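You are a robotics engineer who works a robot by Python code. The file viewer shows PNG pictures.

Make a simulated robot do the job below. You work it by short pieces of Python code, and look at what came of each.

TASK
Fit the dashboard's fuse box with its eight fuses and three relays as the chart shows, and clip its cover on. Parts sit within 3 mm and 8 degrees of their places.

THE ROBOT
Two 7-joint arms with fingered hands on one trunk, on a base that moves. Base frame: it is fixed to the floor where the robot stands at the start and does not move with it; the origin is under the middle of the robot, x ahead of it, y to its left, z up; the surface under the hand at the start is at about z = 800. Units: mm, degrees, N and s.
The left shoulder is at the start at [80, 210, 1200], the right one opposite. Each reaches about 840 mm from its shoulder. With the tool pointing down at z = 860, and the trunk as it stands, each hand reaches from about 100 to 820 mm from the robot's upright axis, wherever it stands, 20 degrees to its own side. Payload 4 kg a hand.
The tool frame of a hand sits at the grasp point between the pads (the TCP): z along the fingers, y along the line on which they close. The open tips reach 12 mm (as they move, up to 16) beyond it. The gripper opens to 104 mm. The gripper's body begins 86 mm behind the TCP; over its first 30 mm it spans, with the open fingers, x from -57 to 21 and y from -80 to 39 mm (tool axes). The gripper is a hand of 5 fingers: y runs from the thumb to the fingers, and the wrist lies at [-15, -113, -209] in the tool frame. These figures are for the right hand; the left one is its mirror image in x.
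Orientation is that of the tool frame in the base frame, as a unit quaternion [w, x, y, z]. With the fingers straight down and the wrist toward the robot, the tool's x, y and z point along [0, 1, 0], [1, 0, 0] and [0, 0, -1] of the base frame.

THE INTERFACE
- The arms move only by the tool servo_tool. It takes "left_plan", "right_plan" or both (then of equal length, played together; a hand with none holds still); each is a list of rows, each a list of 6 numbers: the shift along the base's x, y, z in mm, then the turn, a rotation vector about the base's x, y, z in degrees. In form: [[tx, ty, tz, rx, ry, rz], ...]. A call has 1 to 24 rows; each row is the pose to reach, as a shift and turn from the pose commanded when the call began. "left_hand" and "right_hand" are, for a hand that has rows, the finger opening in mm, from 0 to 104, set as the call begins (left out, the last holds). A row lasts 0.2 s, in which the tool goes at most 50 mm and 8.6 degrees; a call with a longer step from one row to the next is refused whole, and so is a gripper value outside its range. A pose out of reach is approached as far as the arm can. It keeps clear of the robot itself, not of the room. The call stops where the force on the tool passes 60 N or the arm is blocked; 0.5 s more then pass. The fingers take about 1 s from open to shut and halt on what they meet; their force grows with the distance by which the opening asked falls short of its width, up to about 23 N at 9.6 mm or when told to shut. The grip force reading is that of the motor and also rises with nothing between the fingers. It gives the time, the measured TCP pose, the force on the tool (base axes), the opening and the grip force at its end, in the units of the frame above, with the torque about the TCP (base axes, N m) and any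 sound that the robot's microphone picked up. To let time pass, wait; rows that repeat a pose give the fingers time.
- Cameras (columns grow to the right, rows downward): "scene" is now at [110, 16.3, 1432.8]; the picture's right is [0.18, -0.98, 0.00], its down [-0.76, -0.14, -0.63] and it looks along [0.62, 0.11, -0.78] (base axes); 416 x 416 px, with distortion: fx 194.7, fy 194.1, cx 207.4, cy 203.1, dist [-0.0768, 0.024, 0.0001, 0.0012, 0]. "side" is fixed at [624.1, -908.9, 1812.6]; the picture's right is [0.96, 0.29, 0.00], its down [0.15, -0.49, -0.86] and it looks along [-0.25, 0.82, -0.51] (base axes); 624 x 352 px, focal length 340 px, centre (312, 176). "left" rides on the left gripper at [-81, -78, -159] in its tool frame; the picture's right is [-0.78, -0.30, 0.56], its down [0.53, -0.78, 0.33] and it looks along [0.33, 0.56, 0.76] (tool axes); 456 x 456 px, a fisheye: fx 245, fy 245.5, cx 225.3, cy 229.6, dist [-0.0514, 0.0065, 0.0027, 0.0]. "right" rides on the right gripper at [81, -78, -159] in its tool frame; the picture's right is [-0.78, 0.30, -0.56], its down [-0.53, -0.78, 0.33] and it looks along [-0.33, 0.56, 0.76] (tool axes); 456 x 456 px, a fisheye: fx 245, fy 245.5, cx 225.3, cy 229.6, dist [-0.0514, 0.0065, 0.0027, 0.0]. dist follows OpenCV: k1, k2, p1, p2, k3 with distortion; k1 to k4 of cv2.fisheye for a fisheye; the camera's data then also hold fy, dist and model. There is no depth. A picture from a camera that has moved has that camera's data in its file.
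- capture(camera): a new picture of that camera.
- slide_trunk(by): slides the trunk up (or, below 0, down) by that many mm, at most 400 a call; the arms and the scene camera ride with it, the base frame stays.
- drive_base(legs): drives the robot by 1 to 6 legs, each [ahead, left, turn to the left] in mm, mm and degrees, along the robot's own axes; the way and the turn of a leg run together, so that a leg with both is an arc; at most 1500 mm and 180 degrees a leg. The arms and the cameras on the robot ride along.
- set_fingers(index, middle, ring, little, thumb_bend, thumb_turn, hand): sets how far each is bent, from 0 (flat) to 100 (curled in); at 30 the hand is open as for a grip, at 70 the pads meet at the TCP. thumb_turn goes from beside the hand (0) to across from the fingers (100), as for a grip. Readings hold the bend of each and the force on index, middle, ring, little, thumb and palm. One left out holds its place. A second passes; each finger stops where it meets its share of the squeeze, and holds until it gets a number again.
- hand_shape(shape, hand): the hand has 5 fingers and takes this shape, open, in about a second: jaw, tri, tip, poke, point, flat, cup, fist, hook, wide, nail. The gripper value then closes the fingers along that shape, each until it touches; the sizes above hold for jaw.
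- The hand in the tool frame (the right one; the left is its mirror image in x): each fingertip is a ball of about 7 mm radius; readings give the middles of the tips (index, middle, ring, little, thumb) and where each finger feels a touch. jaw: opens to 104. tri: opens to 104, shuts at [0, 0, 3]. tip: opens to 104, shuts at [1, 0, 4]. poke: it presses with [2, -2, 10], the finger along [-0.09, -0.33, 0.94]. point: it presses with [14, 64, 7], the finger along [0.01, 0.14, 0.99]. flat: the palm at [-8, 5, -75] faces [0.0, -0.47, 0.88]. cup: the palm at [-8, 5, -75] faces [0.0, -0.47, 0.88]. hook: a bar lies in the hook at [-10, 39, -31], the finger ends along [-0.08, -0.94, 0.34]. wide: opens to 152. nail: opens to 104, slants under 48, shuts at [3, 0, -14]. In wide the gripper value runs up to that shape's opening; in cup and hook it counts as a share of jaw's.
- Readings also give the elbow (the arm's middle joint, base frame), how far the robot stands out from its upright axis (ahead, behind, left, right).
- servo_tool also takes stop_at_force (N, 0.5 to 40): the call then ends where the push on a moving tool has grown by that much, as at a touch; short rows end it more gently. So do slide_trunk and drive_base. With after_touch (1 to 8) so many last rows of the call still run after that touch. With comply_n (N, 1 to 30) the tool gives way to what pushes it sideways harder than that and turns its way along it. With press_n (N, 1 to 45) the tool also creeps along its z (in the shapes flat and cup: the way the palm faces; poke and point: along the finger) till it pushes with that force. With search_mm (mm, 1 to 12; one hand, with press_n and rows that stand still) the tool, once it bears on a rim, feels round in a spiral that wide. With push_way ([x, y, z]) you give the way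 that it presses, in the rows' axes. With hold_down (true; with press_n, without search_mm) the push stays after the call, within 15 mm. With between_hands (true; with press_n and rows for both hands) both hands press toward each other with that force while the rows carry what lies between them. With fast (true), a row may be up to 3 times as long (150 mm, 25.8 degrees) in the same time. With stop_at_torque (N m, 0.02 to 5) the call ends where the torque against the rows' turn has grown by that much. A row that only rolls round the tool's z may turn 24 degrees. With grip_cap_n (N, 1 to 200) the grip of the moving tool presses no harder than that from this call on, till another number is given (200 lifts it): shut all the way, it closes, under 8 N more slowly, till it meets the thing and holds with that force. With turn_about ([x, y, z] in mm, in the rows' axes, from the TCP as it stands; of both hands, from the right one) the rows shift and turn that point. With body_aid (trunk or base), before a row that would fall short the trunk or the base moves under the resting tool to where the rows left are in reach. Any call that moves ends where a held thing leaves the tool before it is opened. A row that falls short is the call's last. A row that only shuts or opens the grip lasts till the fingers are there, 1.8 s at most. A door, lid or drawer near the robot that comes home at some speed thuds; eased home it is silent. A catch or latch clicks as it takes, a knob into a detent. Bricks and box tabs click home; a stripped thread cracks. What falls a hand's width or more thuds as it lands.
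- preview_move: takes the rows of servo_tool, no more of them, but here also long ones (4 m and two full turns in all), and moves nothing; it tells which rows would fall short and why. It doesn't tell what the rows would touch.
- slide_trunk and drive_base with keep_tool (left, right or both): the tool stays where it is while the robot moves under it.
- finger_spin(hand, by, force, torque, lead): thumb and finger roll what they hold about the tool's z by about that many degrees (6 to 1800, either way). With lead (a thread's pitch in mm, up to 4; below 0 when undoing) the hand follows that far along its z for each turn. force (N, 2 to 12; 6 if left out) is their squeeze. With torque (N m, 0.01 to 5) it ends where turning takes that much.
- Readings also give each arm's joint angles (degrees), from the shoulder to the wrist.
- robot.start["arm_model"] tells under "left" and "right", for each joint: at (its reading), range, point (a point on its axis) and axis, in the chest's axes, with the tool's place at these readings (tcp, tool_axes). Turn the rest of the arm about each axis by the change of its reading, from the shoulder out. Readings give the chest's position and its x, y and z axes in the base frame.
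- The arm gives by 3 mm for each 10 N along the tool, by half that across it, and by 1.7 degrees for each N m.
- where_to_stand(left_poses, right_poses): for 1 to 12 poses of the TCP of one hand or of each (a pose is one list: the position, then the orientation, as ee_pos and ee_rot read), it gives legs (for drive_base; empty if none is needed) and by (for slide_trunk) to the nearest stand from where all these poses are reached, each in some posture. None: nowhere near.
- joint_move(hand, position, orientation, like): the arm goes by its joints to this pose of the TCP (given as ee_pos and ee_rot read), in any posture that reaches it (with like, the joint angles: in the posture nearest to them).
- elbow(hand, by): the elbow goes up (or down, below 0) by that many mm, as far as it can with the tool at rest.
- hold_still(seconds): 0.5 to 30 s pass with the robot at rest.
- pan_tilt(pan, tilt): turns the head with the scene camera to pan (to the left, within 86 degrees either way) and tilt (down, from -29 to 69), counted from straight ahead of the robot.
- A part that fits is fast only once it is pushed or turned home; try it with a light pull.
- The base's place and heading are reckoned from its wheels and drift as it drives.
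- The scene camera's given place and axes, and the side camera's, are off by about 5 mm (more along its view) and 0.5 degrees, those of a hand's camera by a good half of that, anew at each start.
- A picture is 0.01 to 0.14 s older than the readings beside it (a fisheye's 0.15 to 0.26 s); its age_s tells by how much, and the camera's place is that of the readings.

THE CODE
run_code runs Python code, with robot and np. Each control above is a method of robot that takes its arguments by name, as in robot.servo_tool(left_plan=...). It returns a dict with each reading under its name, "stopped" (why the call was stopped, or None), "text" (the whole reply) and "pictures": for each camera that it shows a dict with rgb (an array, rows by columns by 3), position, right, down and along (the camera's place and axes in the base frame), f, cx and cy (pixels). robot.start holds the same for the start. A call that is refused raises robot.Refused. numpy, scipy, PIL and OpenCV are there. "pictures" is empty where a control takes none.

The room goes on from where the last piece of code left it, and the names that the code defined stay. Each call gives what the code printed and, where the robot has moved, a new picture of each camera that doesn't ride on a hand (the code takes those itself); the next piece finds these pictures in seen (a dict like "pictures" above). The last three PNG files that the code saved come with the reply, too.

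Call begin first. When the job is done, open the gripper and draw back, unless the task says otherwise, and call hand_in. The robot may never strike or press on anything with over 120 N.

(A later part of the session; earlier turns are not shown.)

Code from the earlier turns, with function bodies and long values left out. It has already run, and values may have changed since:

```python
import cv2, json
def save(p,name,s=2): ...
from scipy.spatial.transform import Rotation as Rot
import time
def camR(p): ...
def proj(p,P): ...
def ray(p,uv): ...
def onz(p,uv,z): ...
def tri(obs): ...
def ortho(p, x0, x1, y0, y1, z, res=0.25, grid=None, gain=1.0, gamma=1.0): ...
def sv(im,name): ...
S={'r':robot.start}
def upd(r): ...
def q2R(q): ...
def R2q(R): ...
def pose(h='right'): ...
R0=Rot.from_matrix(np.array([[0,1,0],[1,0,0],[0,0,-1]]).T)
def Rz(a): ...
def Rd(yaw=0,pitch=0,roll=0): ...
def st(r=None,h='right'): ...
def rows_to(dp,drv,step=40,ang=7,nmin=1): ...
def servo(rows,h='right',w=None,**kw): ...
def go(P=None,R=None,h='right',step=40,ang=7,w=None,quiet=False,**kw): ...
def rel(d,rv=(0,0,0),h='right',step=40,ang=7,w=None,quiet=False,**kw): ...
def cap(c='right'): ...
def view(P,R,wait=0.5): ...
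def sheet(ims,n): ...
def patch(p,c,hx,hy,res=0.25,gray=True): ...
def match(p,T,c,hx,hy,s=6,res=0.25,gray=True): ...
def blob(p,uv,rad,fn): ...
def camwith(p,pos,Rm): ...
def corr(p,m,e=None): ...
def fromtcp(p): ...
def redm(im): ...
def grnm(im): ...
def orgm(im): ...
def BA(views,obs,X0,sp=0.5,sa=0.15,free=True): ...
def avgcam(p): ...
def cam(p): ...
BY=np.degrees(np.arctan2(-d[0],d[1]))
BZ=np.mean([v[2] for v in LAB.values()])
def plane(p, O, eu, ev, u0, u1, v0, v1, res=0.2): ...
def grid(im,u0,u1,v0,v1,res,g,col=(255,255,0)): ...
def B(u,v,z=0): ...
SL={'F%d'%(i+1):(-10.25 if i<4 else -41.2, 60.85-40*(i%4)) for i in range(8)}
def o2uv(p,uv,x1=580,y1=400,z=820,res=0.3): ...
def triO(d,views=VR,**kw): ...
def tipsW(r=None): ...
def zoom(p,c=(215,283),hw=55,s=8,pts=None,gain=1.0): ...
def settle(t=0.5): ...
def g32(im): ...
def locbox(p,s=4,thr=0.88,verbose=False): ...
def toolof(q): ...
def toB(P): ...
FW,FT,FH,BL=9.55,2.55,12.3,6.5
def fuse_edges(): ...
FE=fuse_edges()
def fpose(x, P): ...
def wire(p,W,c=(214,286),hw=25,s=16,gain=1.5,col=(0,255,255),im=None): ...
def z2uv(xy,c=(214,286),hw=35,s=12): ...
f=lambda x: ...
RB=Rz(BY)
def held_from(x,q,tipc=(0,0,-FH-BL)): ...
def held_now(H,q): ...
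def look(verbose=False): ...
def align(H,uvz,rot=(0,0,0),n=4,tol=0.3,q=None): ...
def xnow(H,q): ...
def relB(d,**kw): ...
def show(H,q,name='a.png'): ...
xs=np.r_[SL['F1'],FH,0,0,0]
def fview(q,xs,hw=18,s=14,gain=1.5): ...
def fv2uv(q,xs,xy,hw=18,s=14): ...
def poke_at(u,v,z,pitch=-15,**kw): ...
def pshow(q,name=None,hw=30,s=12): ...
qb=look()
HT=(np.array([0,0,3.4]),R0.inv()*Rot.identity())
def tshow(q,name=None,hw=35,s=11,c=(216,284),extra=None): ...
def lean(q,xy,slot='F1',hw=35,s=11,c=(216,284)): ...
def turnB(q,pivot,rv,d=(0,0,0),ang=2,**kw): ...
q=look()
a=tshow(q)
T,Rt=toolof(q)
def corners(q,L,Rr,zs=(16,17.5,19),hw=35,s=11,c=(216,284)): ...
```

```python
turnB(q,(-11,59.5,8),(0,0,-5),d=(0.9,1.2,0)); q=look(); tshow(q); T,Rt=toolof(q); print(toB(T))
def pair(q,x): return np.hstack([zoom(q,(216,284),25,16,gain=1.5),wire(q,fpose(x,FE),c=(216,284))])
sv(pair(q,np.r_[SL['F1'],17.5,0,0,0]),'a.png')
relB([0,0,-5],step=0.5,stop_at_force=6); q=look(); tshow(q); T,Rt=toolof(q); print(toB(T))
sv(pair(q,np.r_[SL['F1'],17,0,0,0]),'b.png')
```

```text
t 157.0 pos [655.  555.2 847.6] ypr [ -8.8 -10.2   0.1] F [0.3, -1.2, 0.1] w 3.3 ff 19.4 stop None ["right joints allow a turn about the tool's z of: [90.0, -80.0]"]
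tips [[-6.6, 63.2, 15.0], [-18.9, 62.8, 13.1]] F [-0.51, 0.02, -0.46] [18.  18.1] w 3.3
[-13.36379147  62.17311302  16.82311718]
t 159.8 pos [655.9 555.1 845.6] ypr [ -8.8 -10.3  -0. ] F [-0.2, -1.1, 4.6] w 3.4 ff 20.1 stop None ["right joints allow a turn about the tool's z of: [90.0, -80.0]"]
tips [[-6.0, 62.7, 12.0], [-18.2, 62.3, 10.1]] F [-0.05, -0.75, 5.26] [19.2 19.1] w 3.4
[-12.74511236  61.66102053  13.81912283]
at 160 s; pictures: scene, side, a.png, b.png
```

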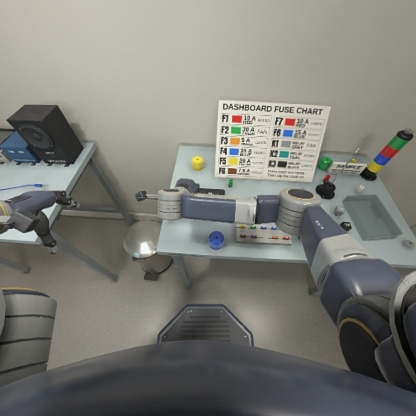

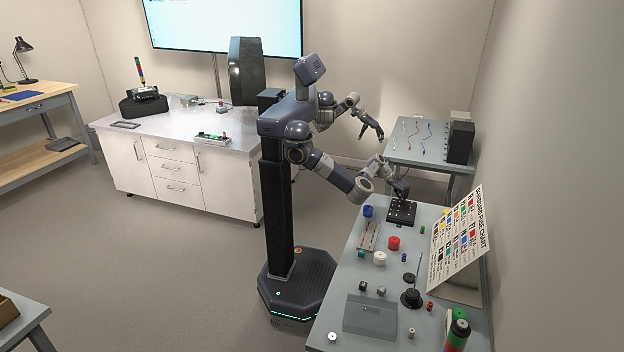

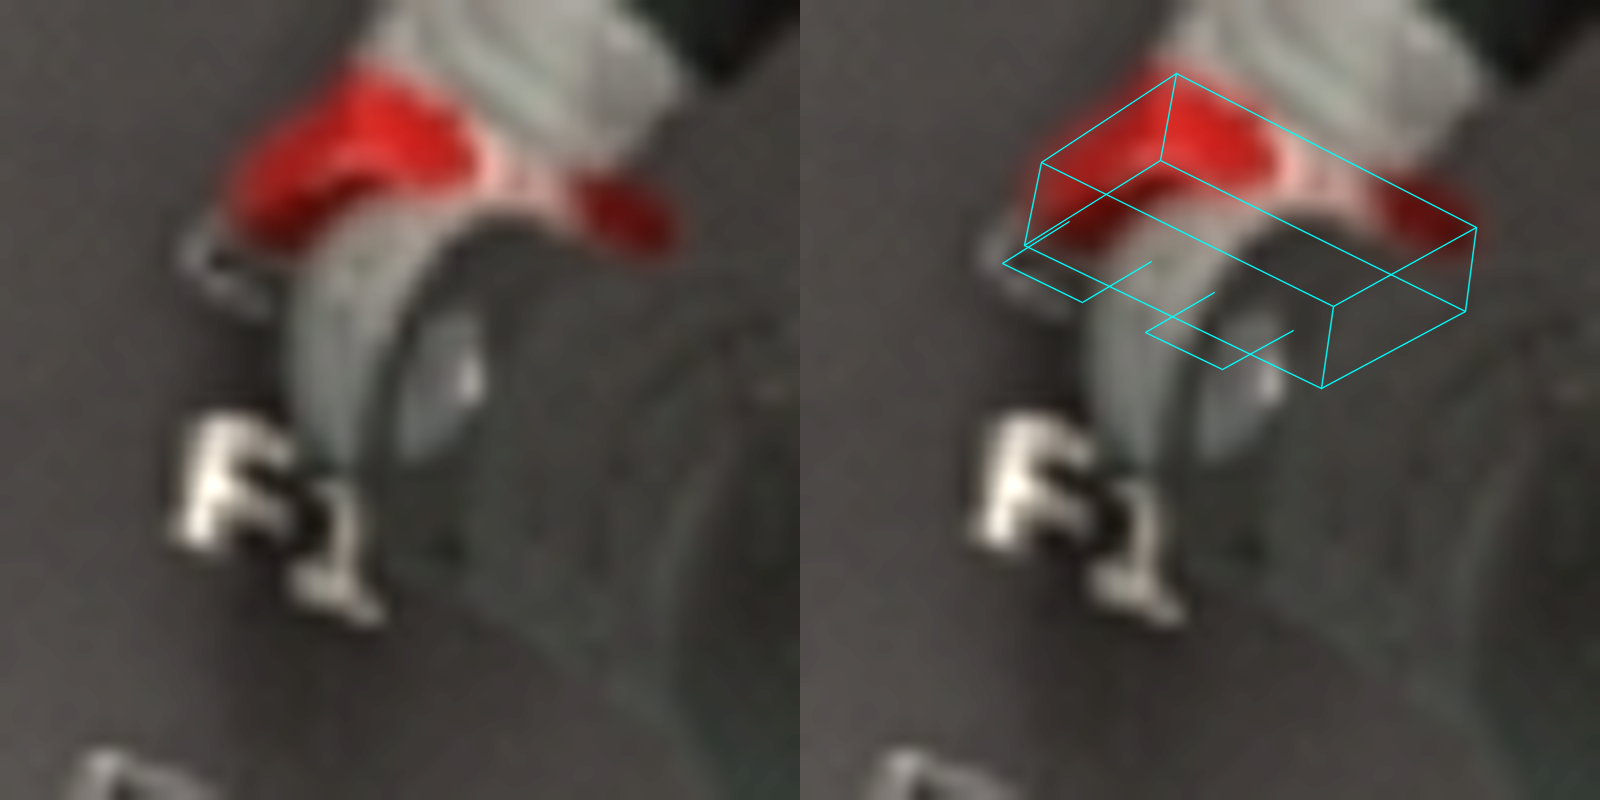

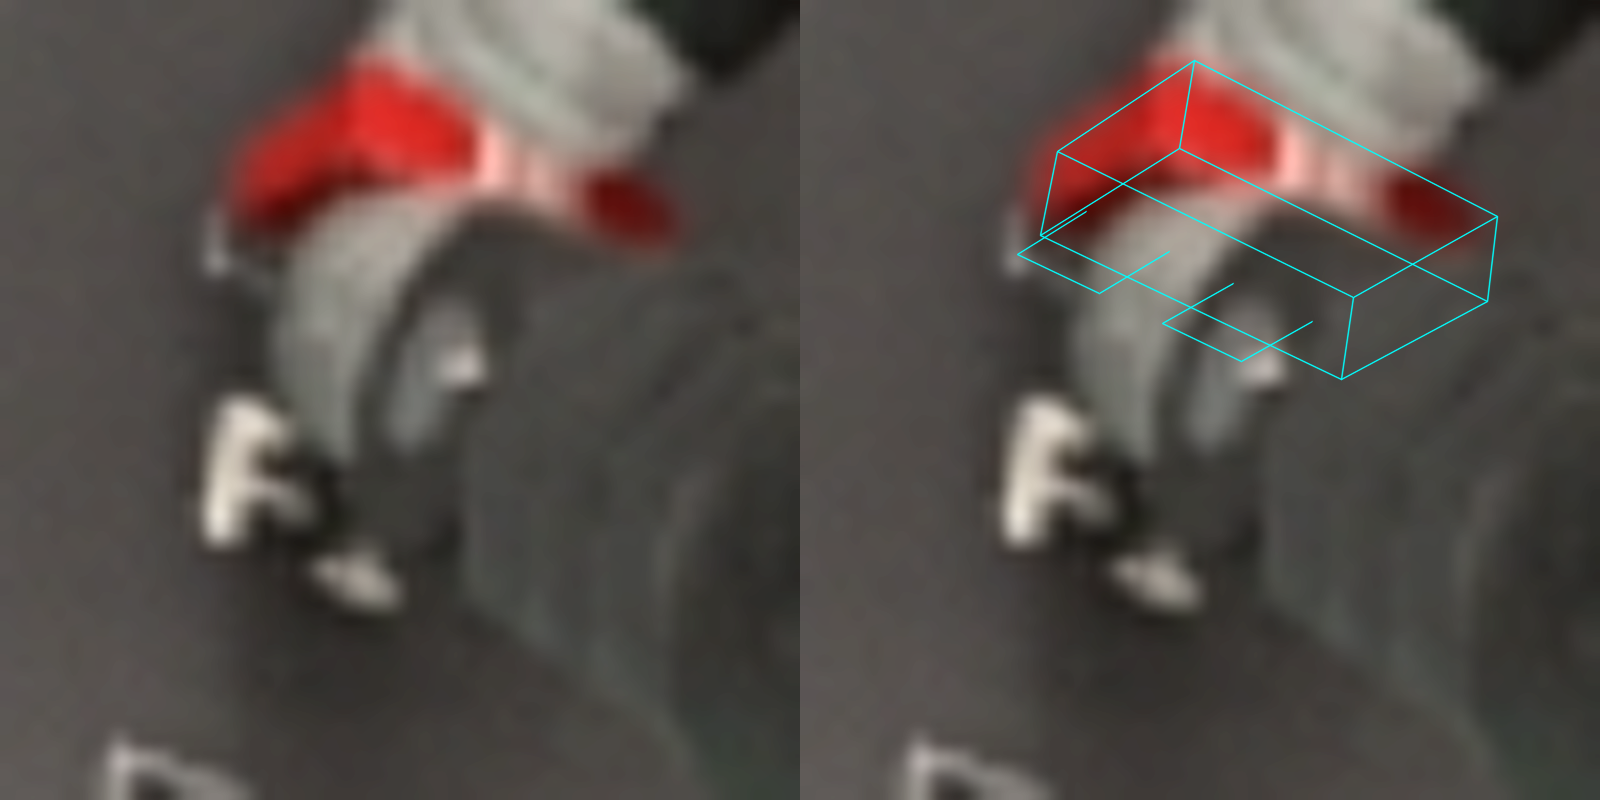

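```python
relB([-0.4,0,-5],step=0.5,stop_at_force=8); q=look(); tshow(q); T,Rt=toolof(q); print(toB(T))
sv(pair(q,np.r_[SL['F1'],15,0,0,0]),'a.png')
```

```text
t 162.8 pos [655.7 554.9 844. ] ypr [ -9.  -10.4   0.2] F [-1.5, -2.9, 11.2] w 3.6 ff 20.5 stop None ["right joints allow a turn about the tool's z of: [90.0, -70.0]"]
tips [[-5.9, 62.2, 10.5], [-18.2, 61.9, 10.0]] F [-0.98, -3.06, 10.98] [20.  20.5] w 3.6
[-12.61374564  61.23306546  12.31938923]
at 163 s; pictures: scene, side, a.png
```

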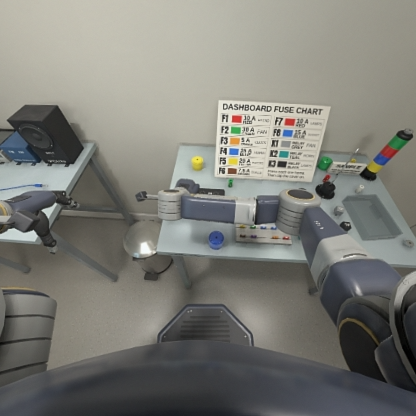

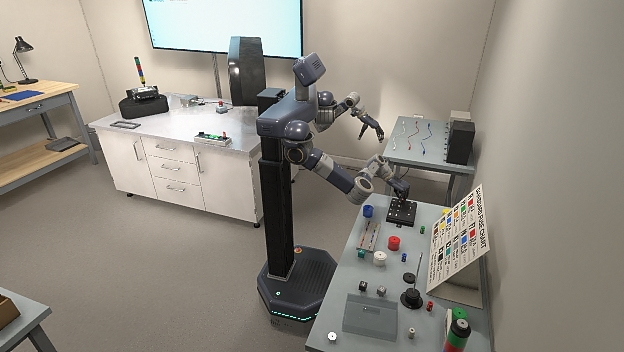

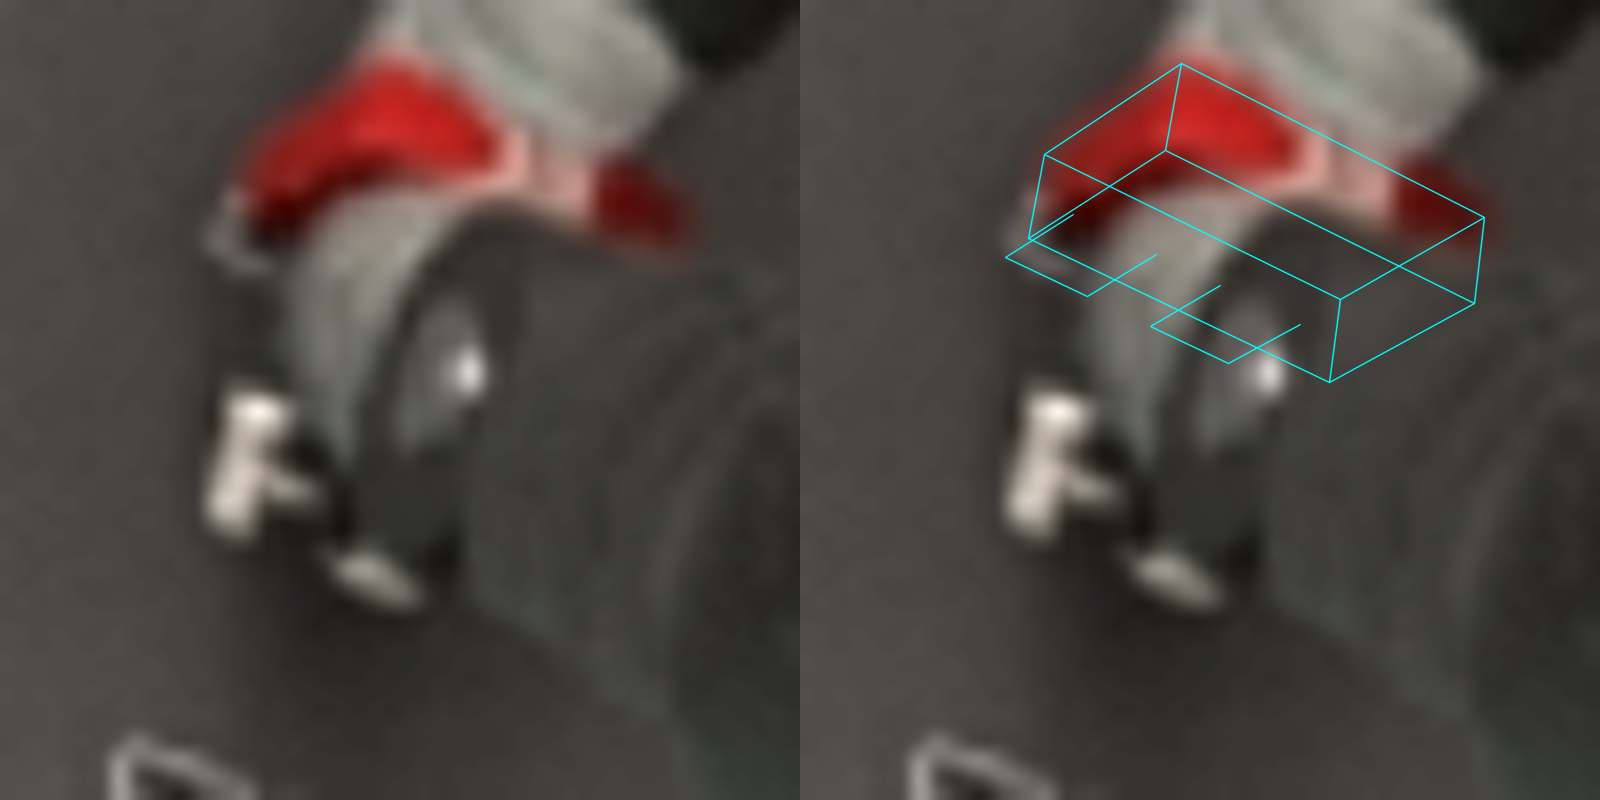

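```python
relB([0,-0.6,-5],step=0.5,stop_at_force=9); q=look(); tshow(q); T,Rt=toolof(q); print(toB(T))
sv(pair(q,np.r_[SL['F1'],15,0,0,0]),'a.png')
```

```text
t 165.7 pos [654.9 554.6 841.3] ypr [ -8.8 -10.6   0.3] F [-2.5, -2.1, 16.4] w 3.4 ff 19.6 stop None ["right joints allow a turn about the tool's z of: [90.0, -70.0]"]
tips [[-4.4, 61.9, 8.8], [-18.0, 61.8, 8.1]] F [-2.13, -2.46, 16.48] [20.8 28.7] w 3.5
[-12.41103193  61.09273976  10.49244159]
at 166 s; pictures: scene, side, a.png
```

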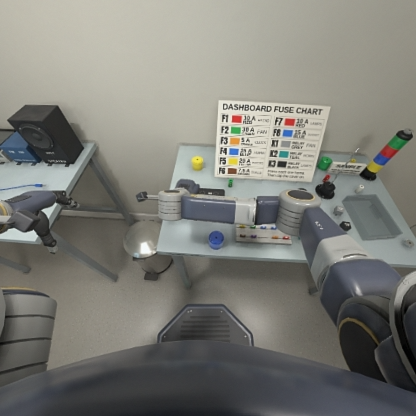

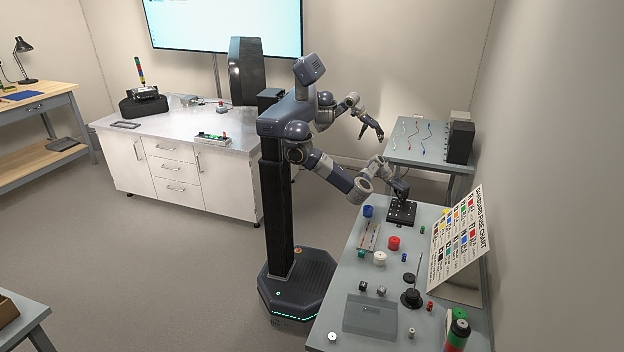

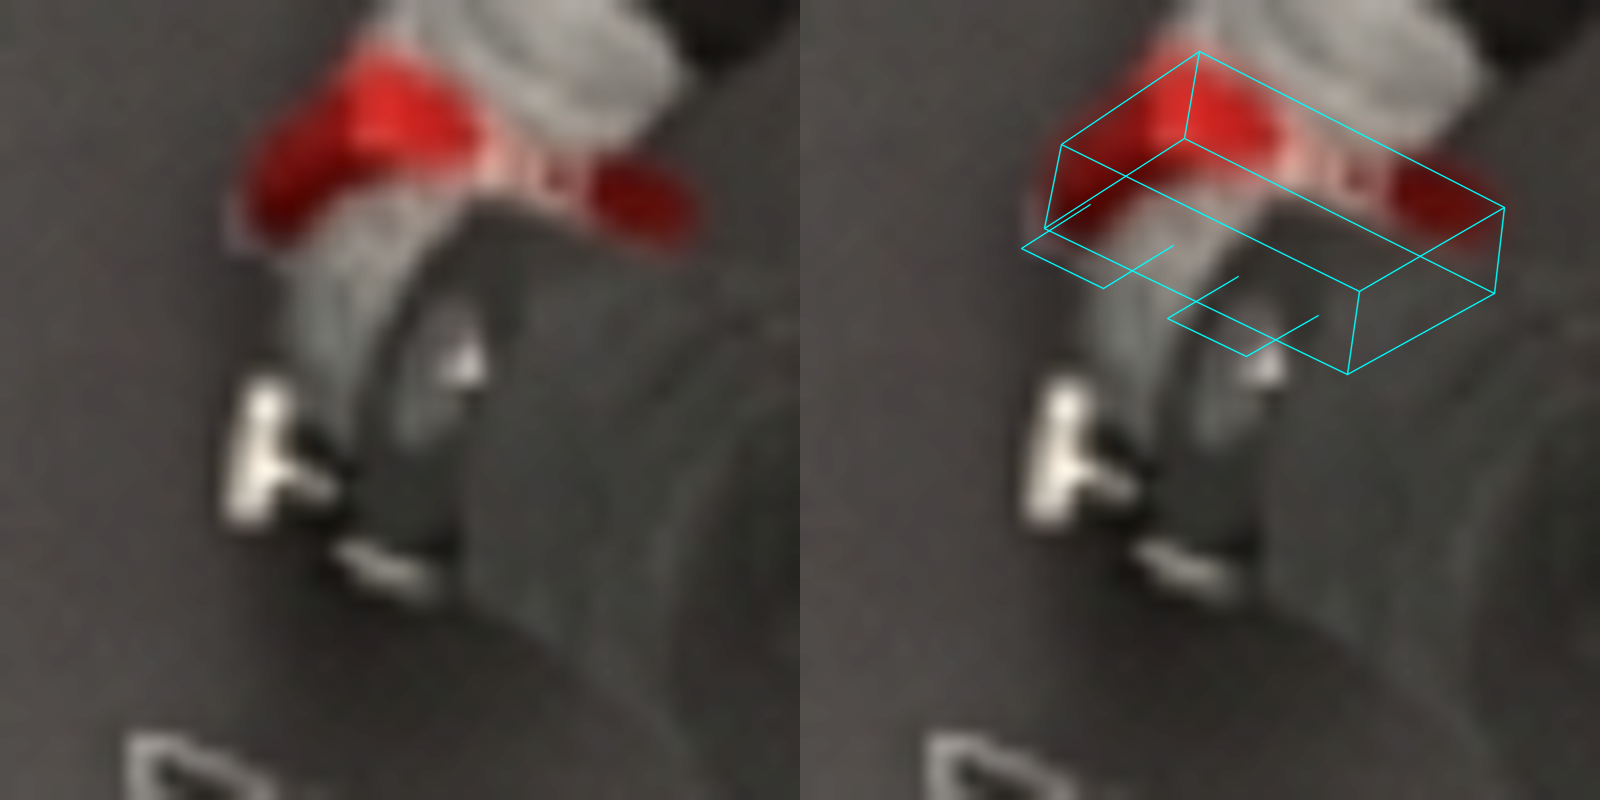

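```python
relB([0,0,4.5],step=1.5); print(S['r']['right_force'])
r=servo([[0]*6]*4,w=16); st()
q1=look(); relB([0,0,20],step=8)
go(B(25,15,50),Rd(BY)); q3=look()
sv(np.hstack([fview(k,xs) for k in (q1,q3)]),'a.png')
```

```text
t 167.1 pos [655.1 554.4 841.5] ypr [ -8.8 -10.4   0.2] F [-2.0, -1.7, 9.5] w 3.4 ff 20.5 stop None ["right joints allow a turn about the tool's z of: [90.0, -70.0]"]
[-2.0, -1.7, 9.5]
t 169.8 pos [656.7 553.2 846.1] ypr [ -8.8 -10.3   0.2] F [0.8, -0.1, 5.2] w 17.6 ff 0.1 stop None ["right joints allow a turn about the tool's z of: [90.0, -80.0]"]
t 171.4 pos [655.7 556.  859.2] ypr [ -9.  -10.3   0.2] F [-0.4, -0.7, 0.2] w 17.8 ff 0.0 stop None ["right joints allow a turn about the tool's z of: [100.0, -80.0]"]
t 172.6 pos [689.9 505.8 880.5] ypr [-3.6  0.1 -0.1] F [0.4, 0.2, 1.0] w 17.8 ff 0.1 stop None ["right joints allow a turn about the tool's z of: [90.0, -130.0]"]
at 173 s; pictures: scene, side, a.png
```

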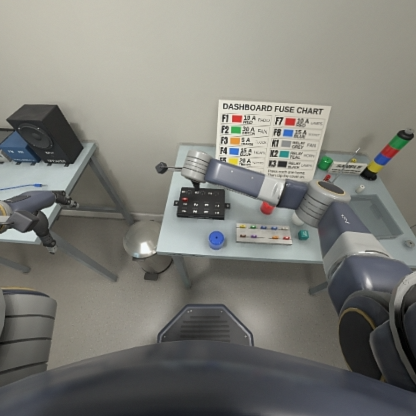

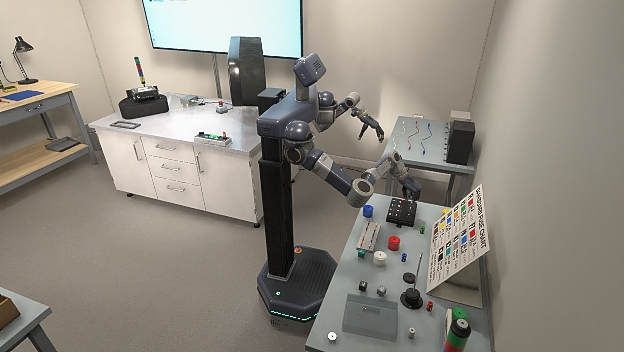

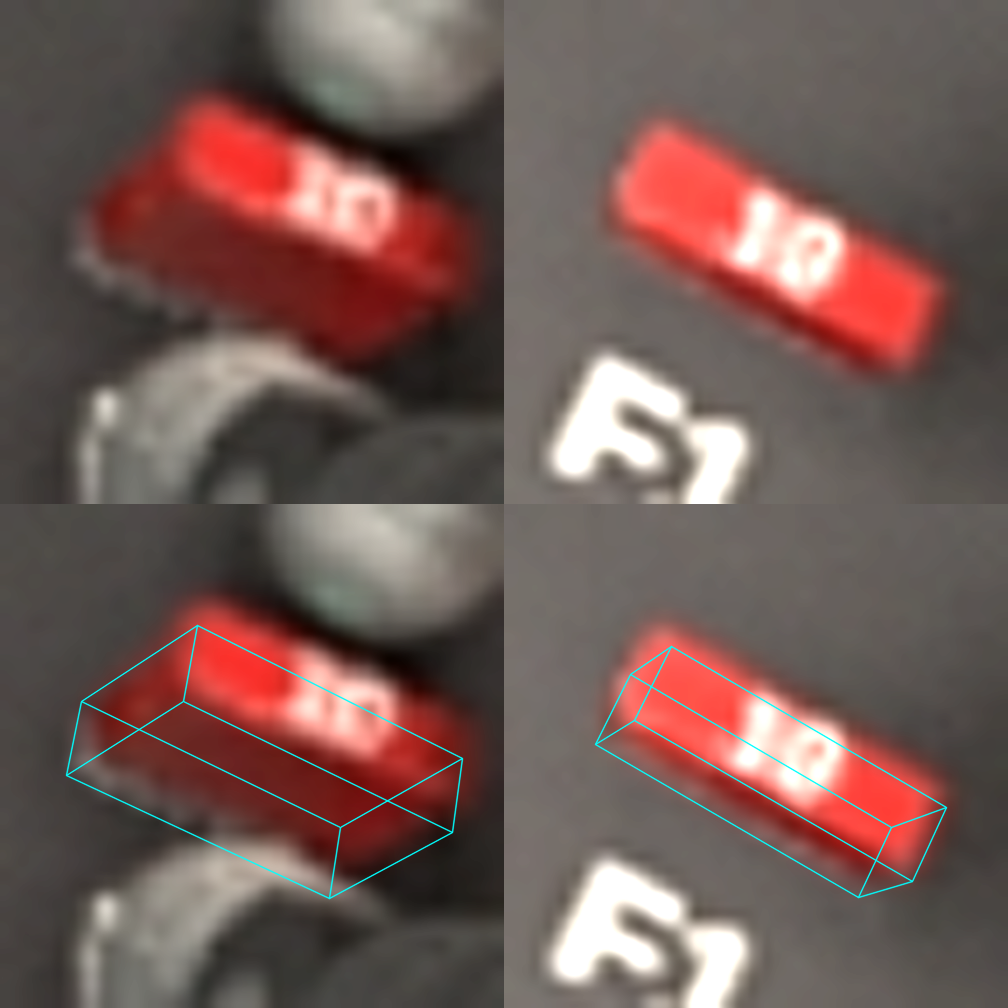

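```python
Xt,e=tri([(q1,fv2uv(q1,xs,(343,203))),(q3,fv2uv(q3,xs,(283,243)))]); print(toB(Xt).round(2),e)
r=servo([[0]*6]*4,w=0,grip_cap_n=200); st(); print(r['right_fingertips'])
q=look(); sv(tshow(q),'a.png')
```

```text
[-10.22  61.92  15.26] [array([-0.1 , -0.18]), array([0.07, 0.19])]
t 175.0 pos [689.9 505.8 880.3] ypr [-3.6  0.1 -0.1] F [-0.8, -0.1, -0.2] w 0.1 ff 23.2 stop None ["right joints allow a turn about the tool's z of: [90.0, -130.0]"]
[[2.5, 2.4, 4.1], [-8.5, -2.5, -53.1], [-24.5, -7.1, -62.2], [-35.8, -7.8, -66.6], [-2.8, -4.2, 1.8]]
tips [[27.0, 17.3, 45.1], [20.4, 12.0, 47.4]] F [-0.05, -0.06, -0.1] [0.  0.1] w 0.1
at 175 s; pictures: scene, side, a.png
```

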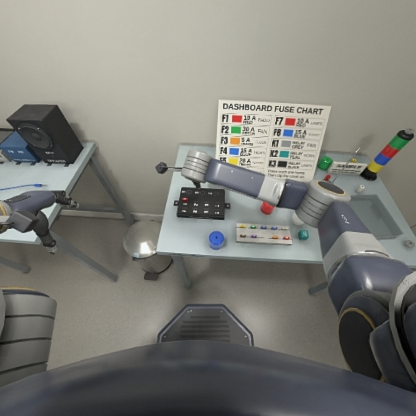

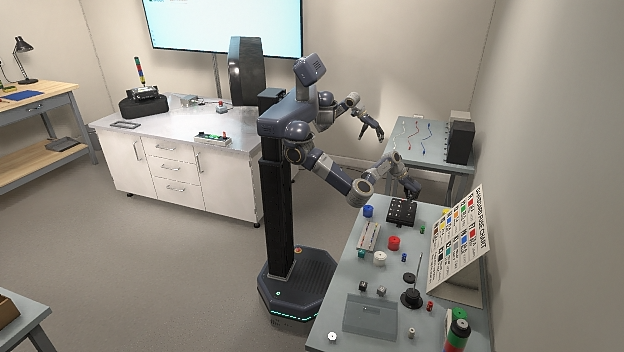

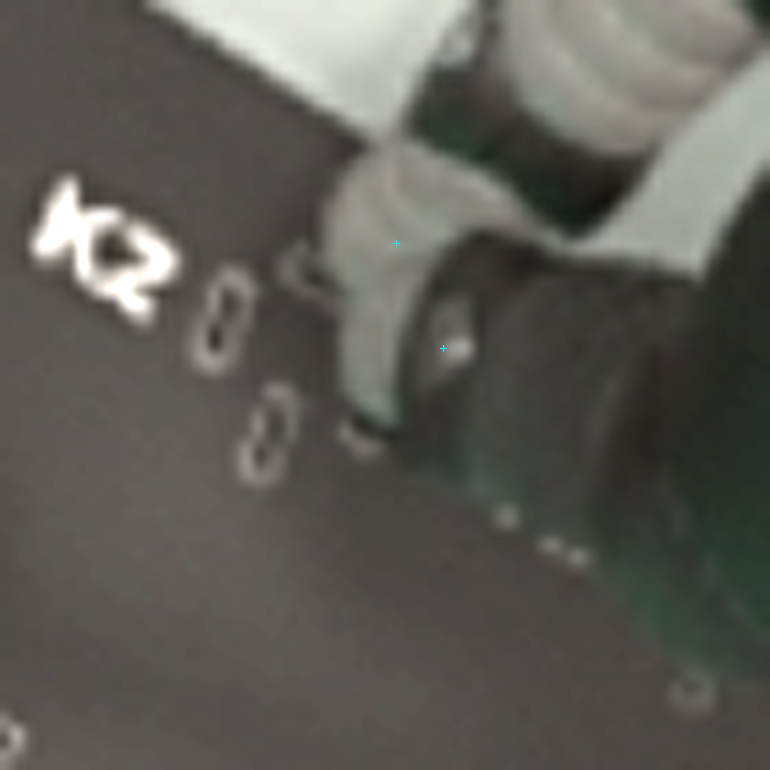

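```python
upd(robot.hand_shape(shape='poke',hand='right')); settle(1.0); print(S['r']['right_fingertips'][0])
HP=(np.array([2.3,0.9,3.6]),R0.inv()*Rot.identity())
q=poke_at(-10.25,61.2,32,n=1,tol=0.5); q=poke_at(-10.25,61.2,24,q=q,n=4,tol=0.45)
a=pshow(q)
relB([0,0,-7],step=0.7,stop_at_force=4); q=look(); b=pshow(q)
sv(np.hstack([a,b]),'a.png')
```

```text
[2.6, 0.2, 3.6]
 tip [25.5  17.1  45.62] rot [0.  0.  0.3] n 10 F [-0.31, 0.22, 0.19]
 tip [-10.45  59.55  31.18] rot [  0.  -15.1   0.1] n 7 F [-0.24, 0.01, 0.06]
 tip [-10.45  59.55  31.18] rot [  0.  -15.1   0.1] n 7 F [-0.24, 0.01, 0.06]
 tip [-10.66  61.27  24.44] rot [  0.  -15.2   0.1] n 7 F [0.2, -0.08, -0.03]
ball [-10.66  61.27  24.44] F [0.2, -0.08, -0.03] 0.1 [1.5, 0.1, 2.4]
t 184.0 pos [657.1 553.9 854.4] ypr [ -3.7 -15.2  -0.1] F [-0.3, -0.3, 3.3] w 0.1 ff 0.1 stop None ["right joints allow a turn about the tool's z of: [120.0, -70.0]"]
ball [-9.25 62.11 18.88] F [0.53, -0.35, 3.54] 3.6 [2.0, 0.6, 2.8]
at 185 s; pictures: scene, side, a.png
```

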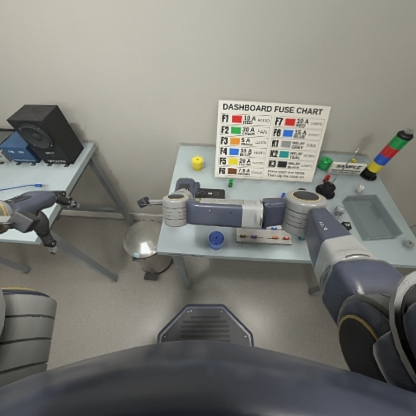

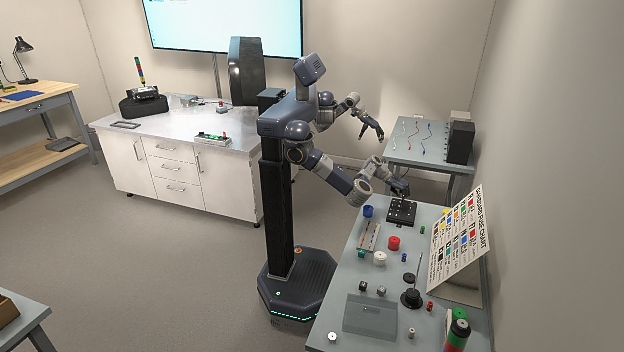

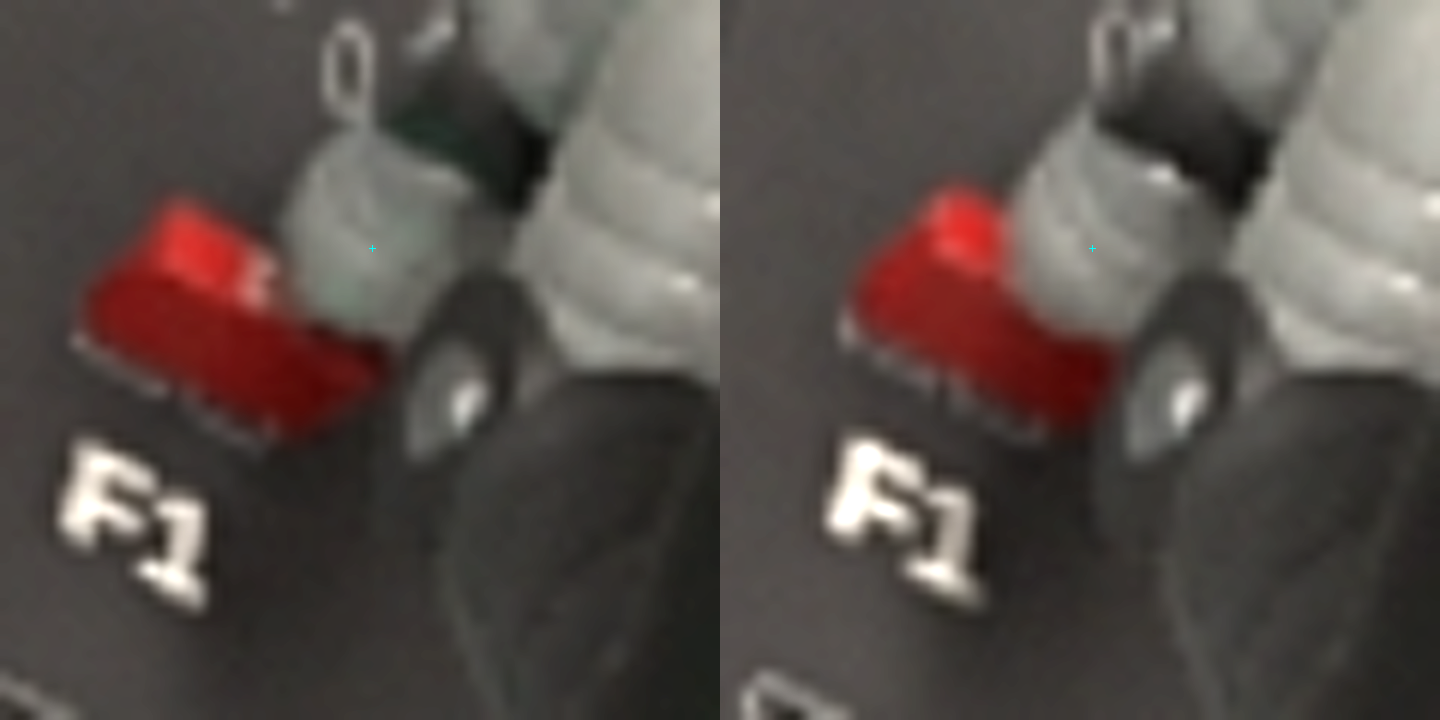

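```python
relB([0,-0.3,-5],step=0.5,stop_at_force=9); q=look(); a=pshow(q)
sv(np.hstack([b,a]),'a.png')
```

```text
t 187.0 pos [657.1 553.6 853.9] ypr [ -3.9 -15.5   0.1] F [0.9, 0.1, 11.5] w 0.1 ff 0.1 stop None ["right joints allow a turn about the tool's z of: [120.0, -70.0]"]
ball [-9.37 62.54 17.41] F [0.04, -0.26, 9.52] 9.8 [2.9, 0.7, 2.9]
at 188 s; pictures: scene, side, a.png
```

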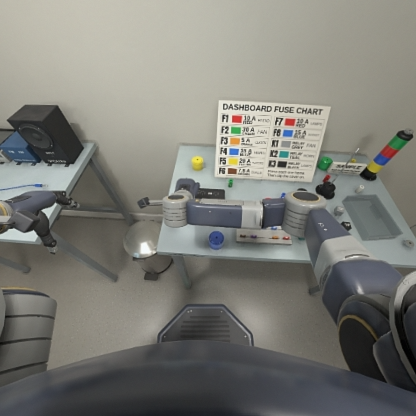

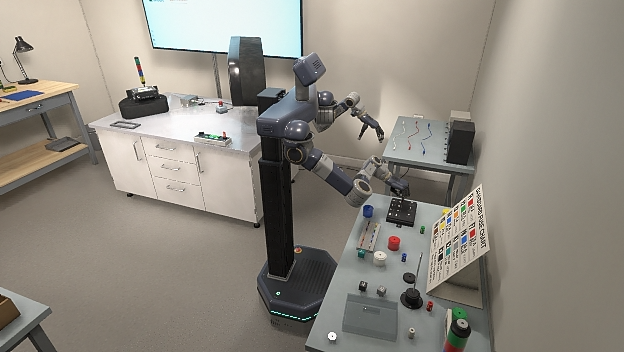

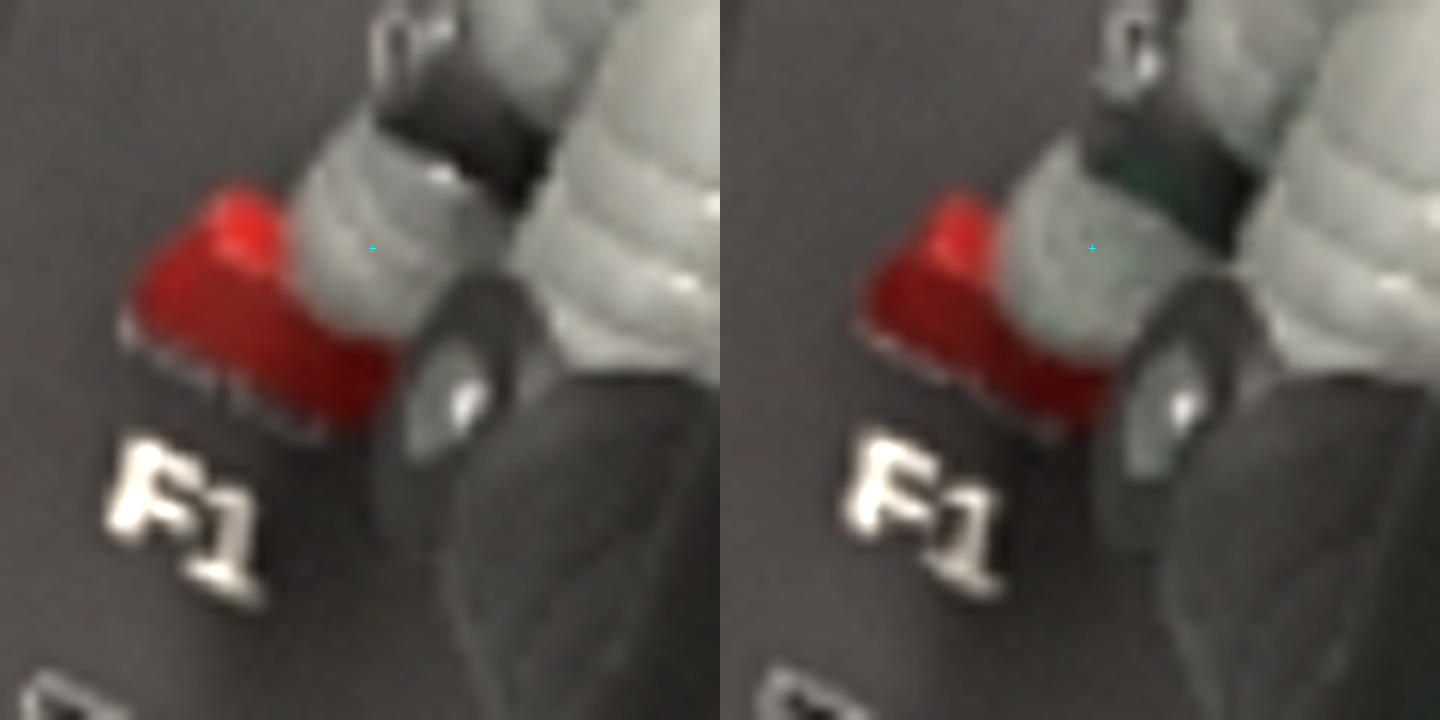

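```python
relB([1.2,-1.0,-5],step=0.5,stop_at_force=9); q=look(); b=pshow(q)
sv(np.hstack([a,b]),'a.png')
```

```text
t 190.5 pos [658.2 552.4 849.2] ypr [ -3.9 -15.5   0.1] F [-0.5, 0.2, 14.9] w 0.1 ff 0.1 stop None ["right joints allow a turn about the tool's z of: [120.0, -70.0]", 'heard: snap']
ball [-8.23 61.25 13.96] F [-0.8, 0.8, 14.2] 13.5 [2.4, 2.0, 3.4]
at 191 s; pictures: scene, side, a.png
```

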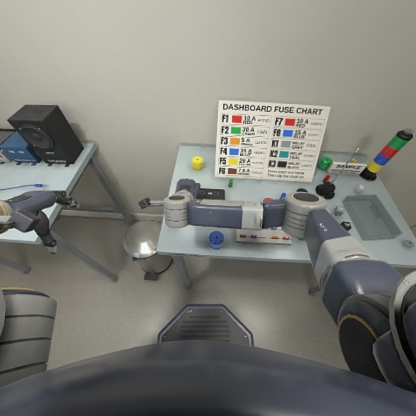

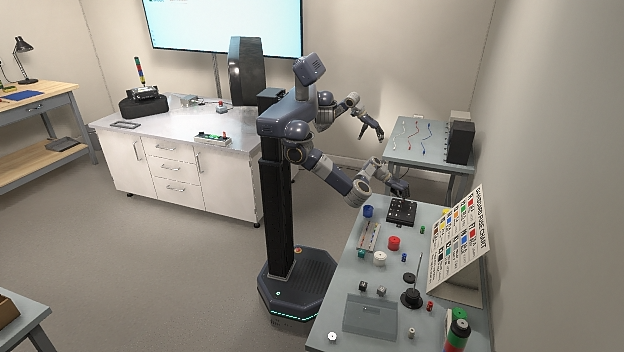

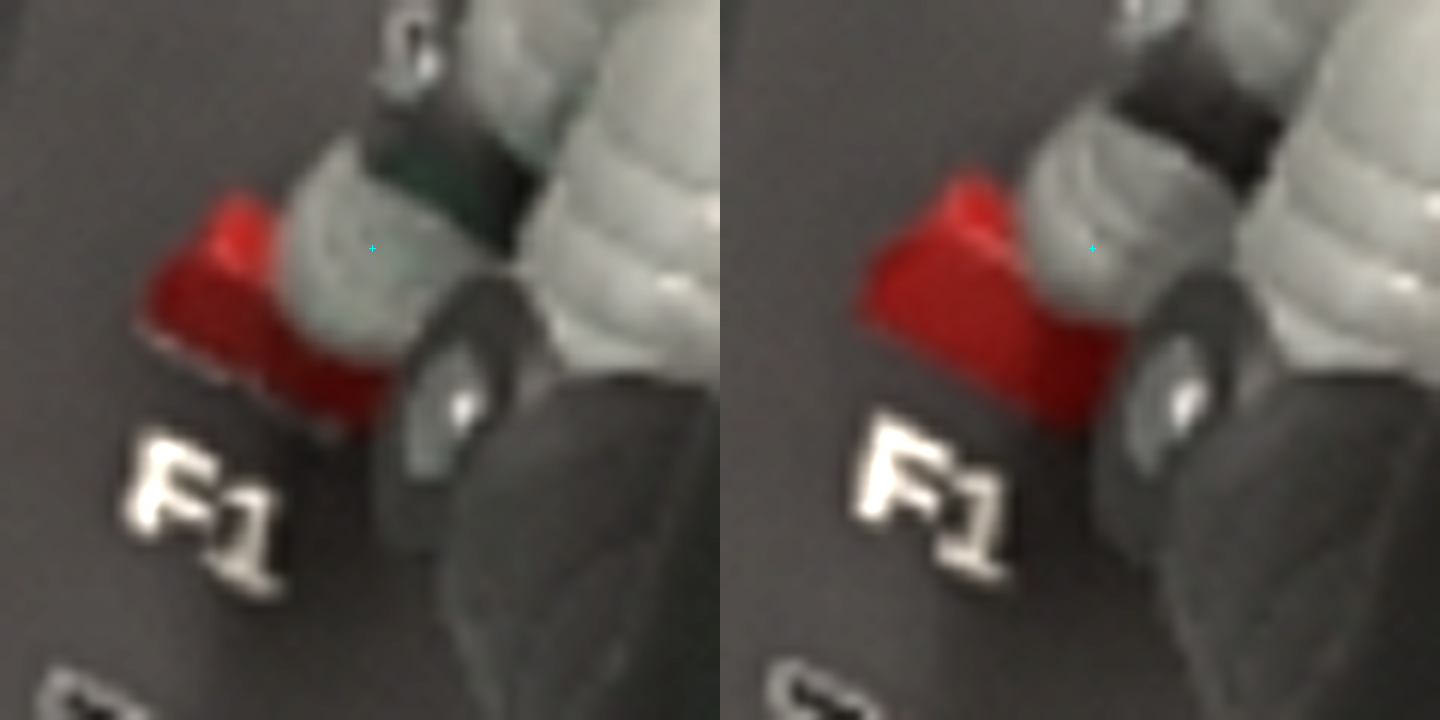

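```python
relB([0,0,6],step=2); relB([0,0,18],step=8); q1=look()
go(B(25,15,50),Rd(BY)); q3=look()
sv(np.hstack([fview(k,xs) for k in (q1,q3)]),'a.png')
```

```text
t 192.5 pos [657.1 552.9 849.5] ypr [ -3.8 -15.3   0. ] F [0.1, 1.2, 4.2] w 0.1 ff 0.1 stop None ["right joints allow a turn about the tool's z of: [120.0, -70.0]"]
t 193.7 pos [659.1 550.8 866.7] ypr [ -3.7 -15.   -0.1] F [0.2, -0.5, 0.8] w 0.1 ff 0.0 stop None ["right joints allow a turn about the tool's z of: [120.0, -70.0]"]
t 195.3 pos [690.6 503.7 881.7] ypr [-3.7  0.3  0.2] F [-0.5, 0.0, 0.4] w 0.1 ff 0.1 stop None ["right joints allow a turn about the tool's z of: [90.0, -140.0]"]
at 196 s; pictures: scene, side, a.png
```

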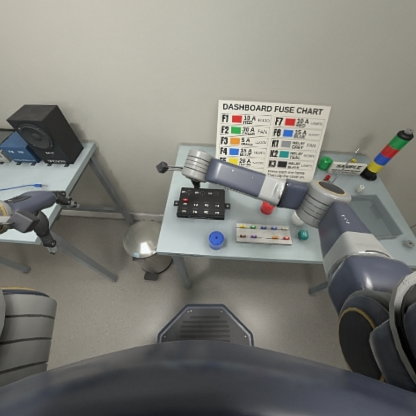

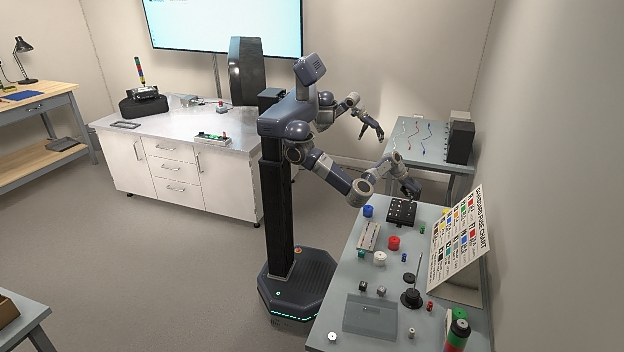

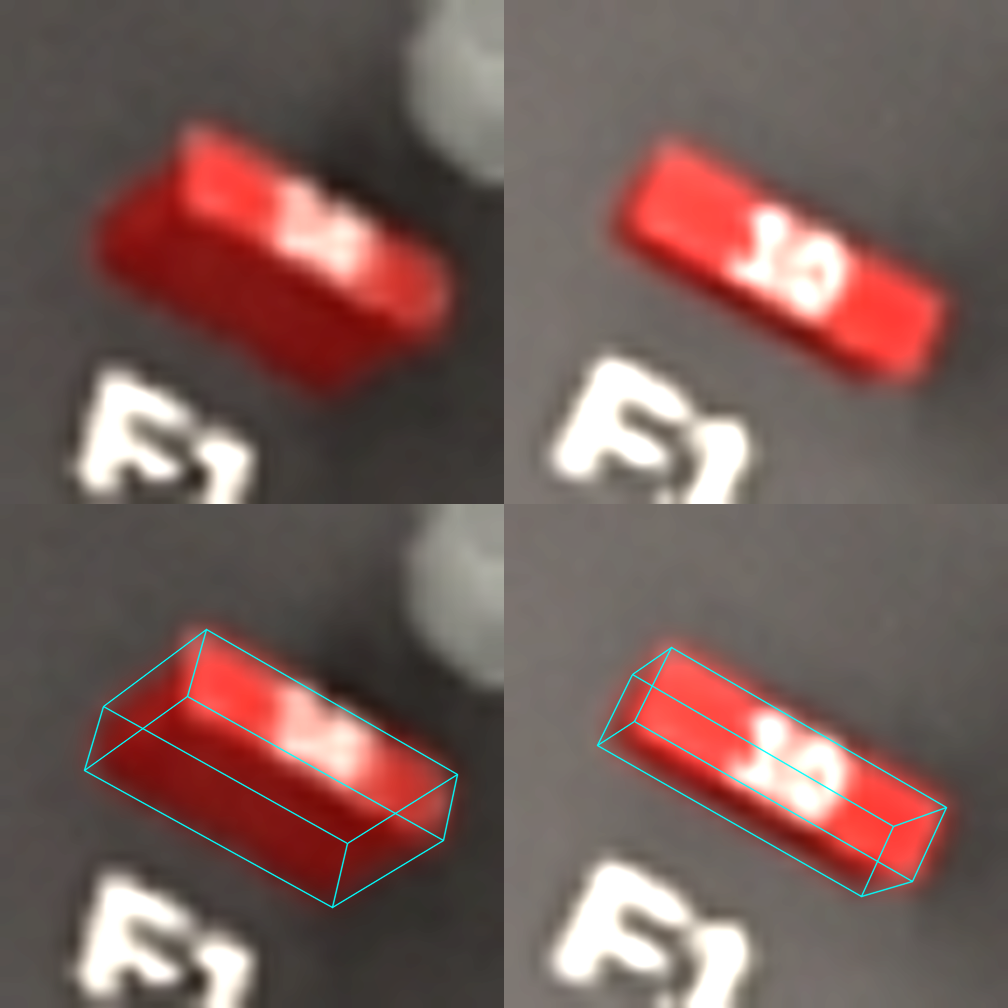

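```python
SHP=dict(hl=9.55,ht=2.7,hh=2.5,bl=9.0,bt=2.1,H=12.3)
SS=6
def chroma(im):
    y=cv2.cvtColor(im,cv2.COLOR_RGB2YCrCb).astype(float); return y[...,1:]-128
def boxfaces(ht,hl,z0,z1):
    c=lambda b,a,z:(b*ht,a*hl,z)
    return [('top',[c(1,1,z1),c(1,-1,z1),c(-1,-1,z1),c(-1,1,z1)],(0,0,1)),('end',[c(1,1,z1),c(-1,1,z1),c(-1,1,z0),c(1,1,z0)],(0,1,0)),('end',[c(1,-1,z1),c(-1,-1,z1),c(-1,-1,z0),c(1,-1,z0)],(0,-1,0)),
            ('side',[c(-1,1,z1),c(-1,-1,z1),c(-1,-1,z0),c(-1,1,z0)],(-1,0,0)),('side',[c(1,1,z1),c(1,-1,z1),c(1,-1,z0),c(1,1,z0)],(1,0,0))]
def render(q,x,x0,y0,n,sh=SHP,sig=0.85):
    lab=np.zeros((n*SS,n*SS),np.uint8); C=np.array(q['position'])
    for nm,P,nr in boxfaces(sh['bt'],sh['bl'],-sh['H'],-sh['hh'])+boxfaces(sh['ht'],sh['hl'],-sh['hh'],0):
        W=fpose(x,P); N=fpose(x,[nr])[0]-fpose(x,[(0,0,0)])[0]
        if (C-W.mean(0))@N<=0: continue
        parts=[(W,{'top':1,'end':2,'side':3}[nm])]
        if nm=='top' and P[0][2]==0:
            t=sh['ht']; parts=[(W,1),(fpose(x,[(t,0,0),(t,-sh['hl'],0),(-t,-sh['hl'],0),(-t,0,0)]),4),(fpose(x,[(t,3.3,0),(t,-3.3,0),(-t,-3.3,0),(-t,3.3,0)]),5)]
        for W,k in parts:
            uv=(proj(q,W)-[x0,y0]+0.5)*SS-0.5
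            cv2.fillConvexPoly(lab,np.round(uv*16).astype(np.int32),k,cv2.LINE_8,4)
    out=[]
    for k in range(1,6):
        m=cv2.GaussianBlur((lab==k).astype(np.float32),(0,0),sig*SS); out.append(cv2.resize(m,(n,n),interpolation=cv2.INTER_AREA))
    return np.array(out)
def fitprep(q,x,n=44):
    c=proj(q,fpose(x,[0,0,-6]))[0]; x0=int(c[0]-n/2); y0=int(c[1]-n/2); im=q['rgb'][y0:y0+n,x0:x0+n]
    ch=chroma(im); mag=np.linalg.norm(ch,axis=2); bg=np.median(ch[mag<np.percentile(mag,50)],0); ch=ch-bg; mag=np.linalg.norm(ch,axis=2)
    cov=render(q,x,x0,y0,n).sum(0)>0.3
    sel=cov&(mag>np.percentile(mag[cov],70)); d=ch[sel].mean(0); sc=np.linalg.norm(d); d/=sc
    return dict(q=q,x0=x0,y0=y0,n=n,obs=ch@d/sc,w=cv2.dilate(cov.astype(np.uint8),np.ones((9,9))).astype(float))
def fitres(D,x,sh=SHP,sig=0.85,full=False):
    A=render(D['q'],x,D['x0'],D['y0'],D['n'],sh,sig).reshape(5,-1).T; w=D['w'].ravel(); o=D['obs'].ravel()
    pri=np.array([1,.8,.5,.7,.4]); co=np.linalg.lstsq(np.vstack([A*w[:,None],0.5*np.eye(5)]),np.r_[o*w,0.5*pri],rcond=None)[0]
    if full: return (A@co).reshape(D['n'],-1),co
    return (A@co-o)*w
def gn(f,x,steps,it=12):
    x=np.array(x,float); steps=np.array(steps,float); r=f(x); lam=1e-2
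    for i in range(it):
        J=np.array([(f(x+np.eye(len(x))[j]*steps[j])-f(x-np.eye(len(x))[j]*steps[j]))/2 for j in range(len(x))]).T
        for t in range(5):
            Hs=J.T@J; dx=-np.linalg.solve(Hs+lam*np.diag(np.diag(Hs))+1e-9*np.eye(len(x)),J.T@r); r2=f(x+dx*steps)
            if r2@r2<r@r: x=x+dx*steps; r=r2; lam/=3; break
            lam*=6
        else: break
    return x,r
t0=time.time()
Ds=[fitprep(k,xs) for k in (q1,q3)]
keys=['hl','ht','hh','bl','bt']
def f(z):
    sh=dict(SHP); sh.update(zip(keys,z[3:8])); sh['H']=z[2]
    return np.concatenate([fitres(D,np.r_[z[:3],0,0,0],sh,z[8]) for D in Ds])
z,r=gn(f,[*xs[:3],*[SHP[k] for k in keys],0.85],[.2,.2,.2,.2,.2,.5,.2,.2,.1]); print(z.round(2),r@r,time.time()-t0)
sh=dict(SHP); sh.update(zip(keys,z[3:8])); sh['H']=z[2]
def g8(a,s=10): return cv2.resize(np.clip(a*200+30,0,255).astype(np.uint8),None,fx=s,fy=s,interpolation=cv2.INTER_NEAREST)
sv(np.vstack([np.hstack([g8(D['obs']),g8(fitres(D,np.r_[z[:3],0,0,0],sh,z[8],True)[0]),g8(0.5+2*fitres(D,np.r_[z[:3],0,0,0],sh,z[8]).reshape(44,44))]) for D in Ds]),'a.png')
```

```text
[-10.24  60.77  11.56   9.48   2.67   1.16   8.95   2.19   1.26] 0.787211363768867 2.3099453449249268
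at 196 s; pictures: a.png
```

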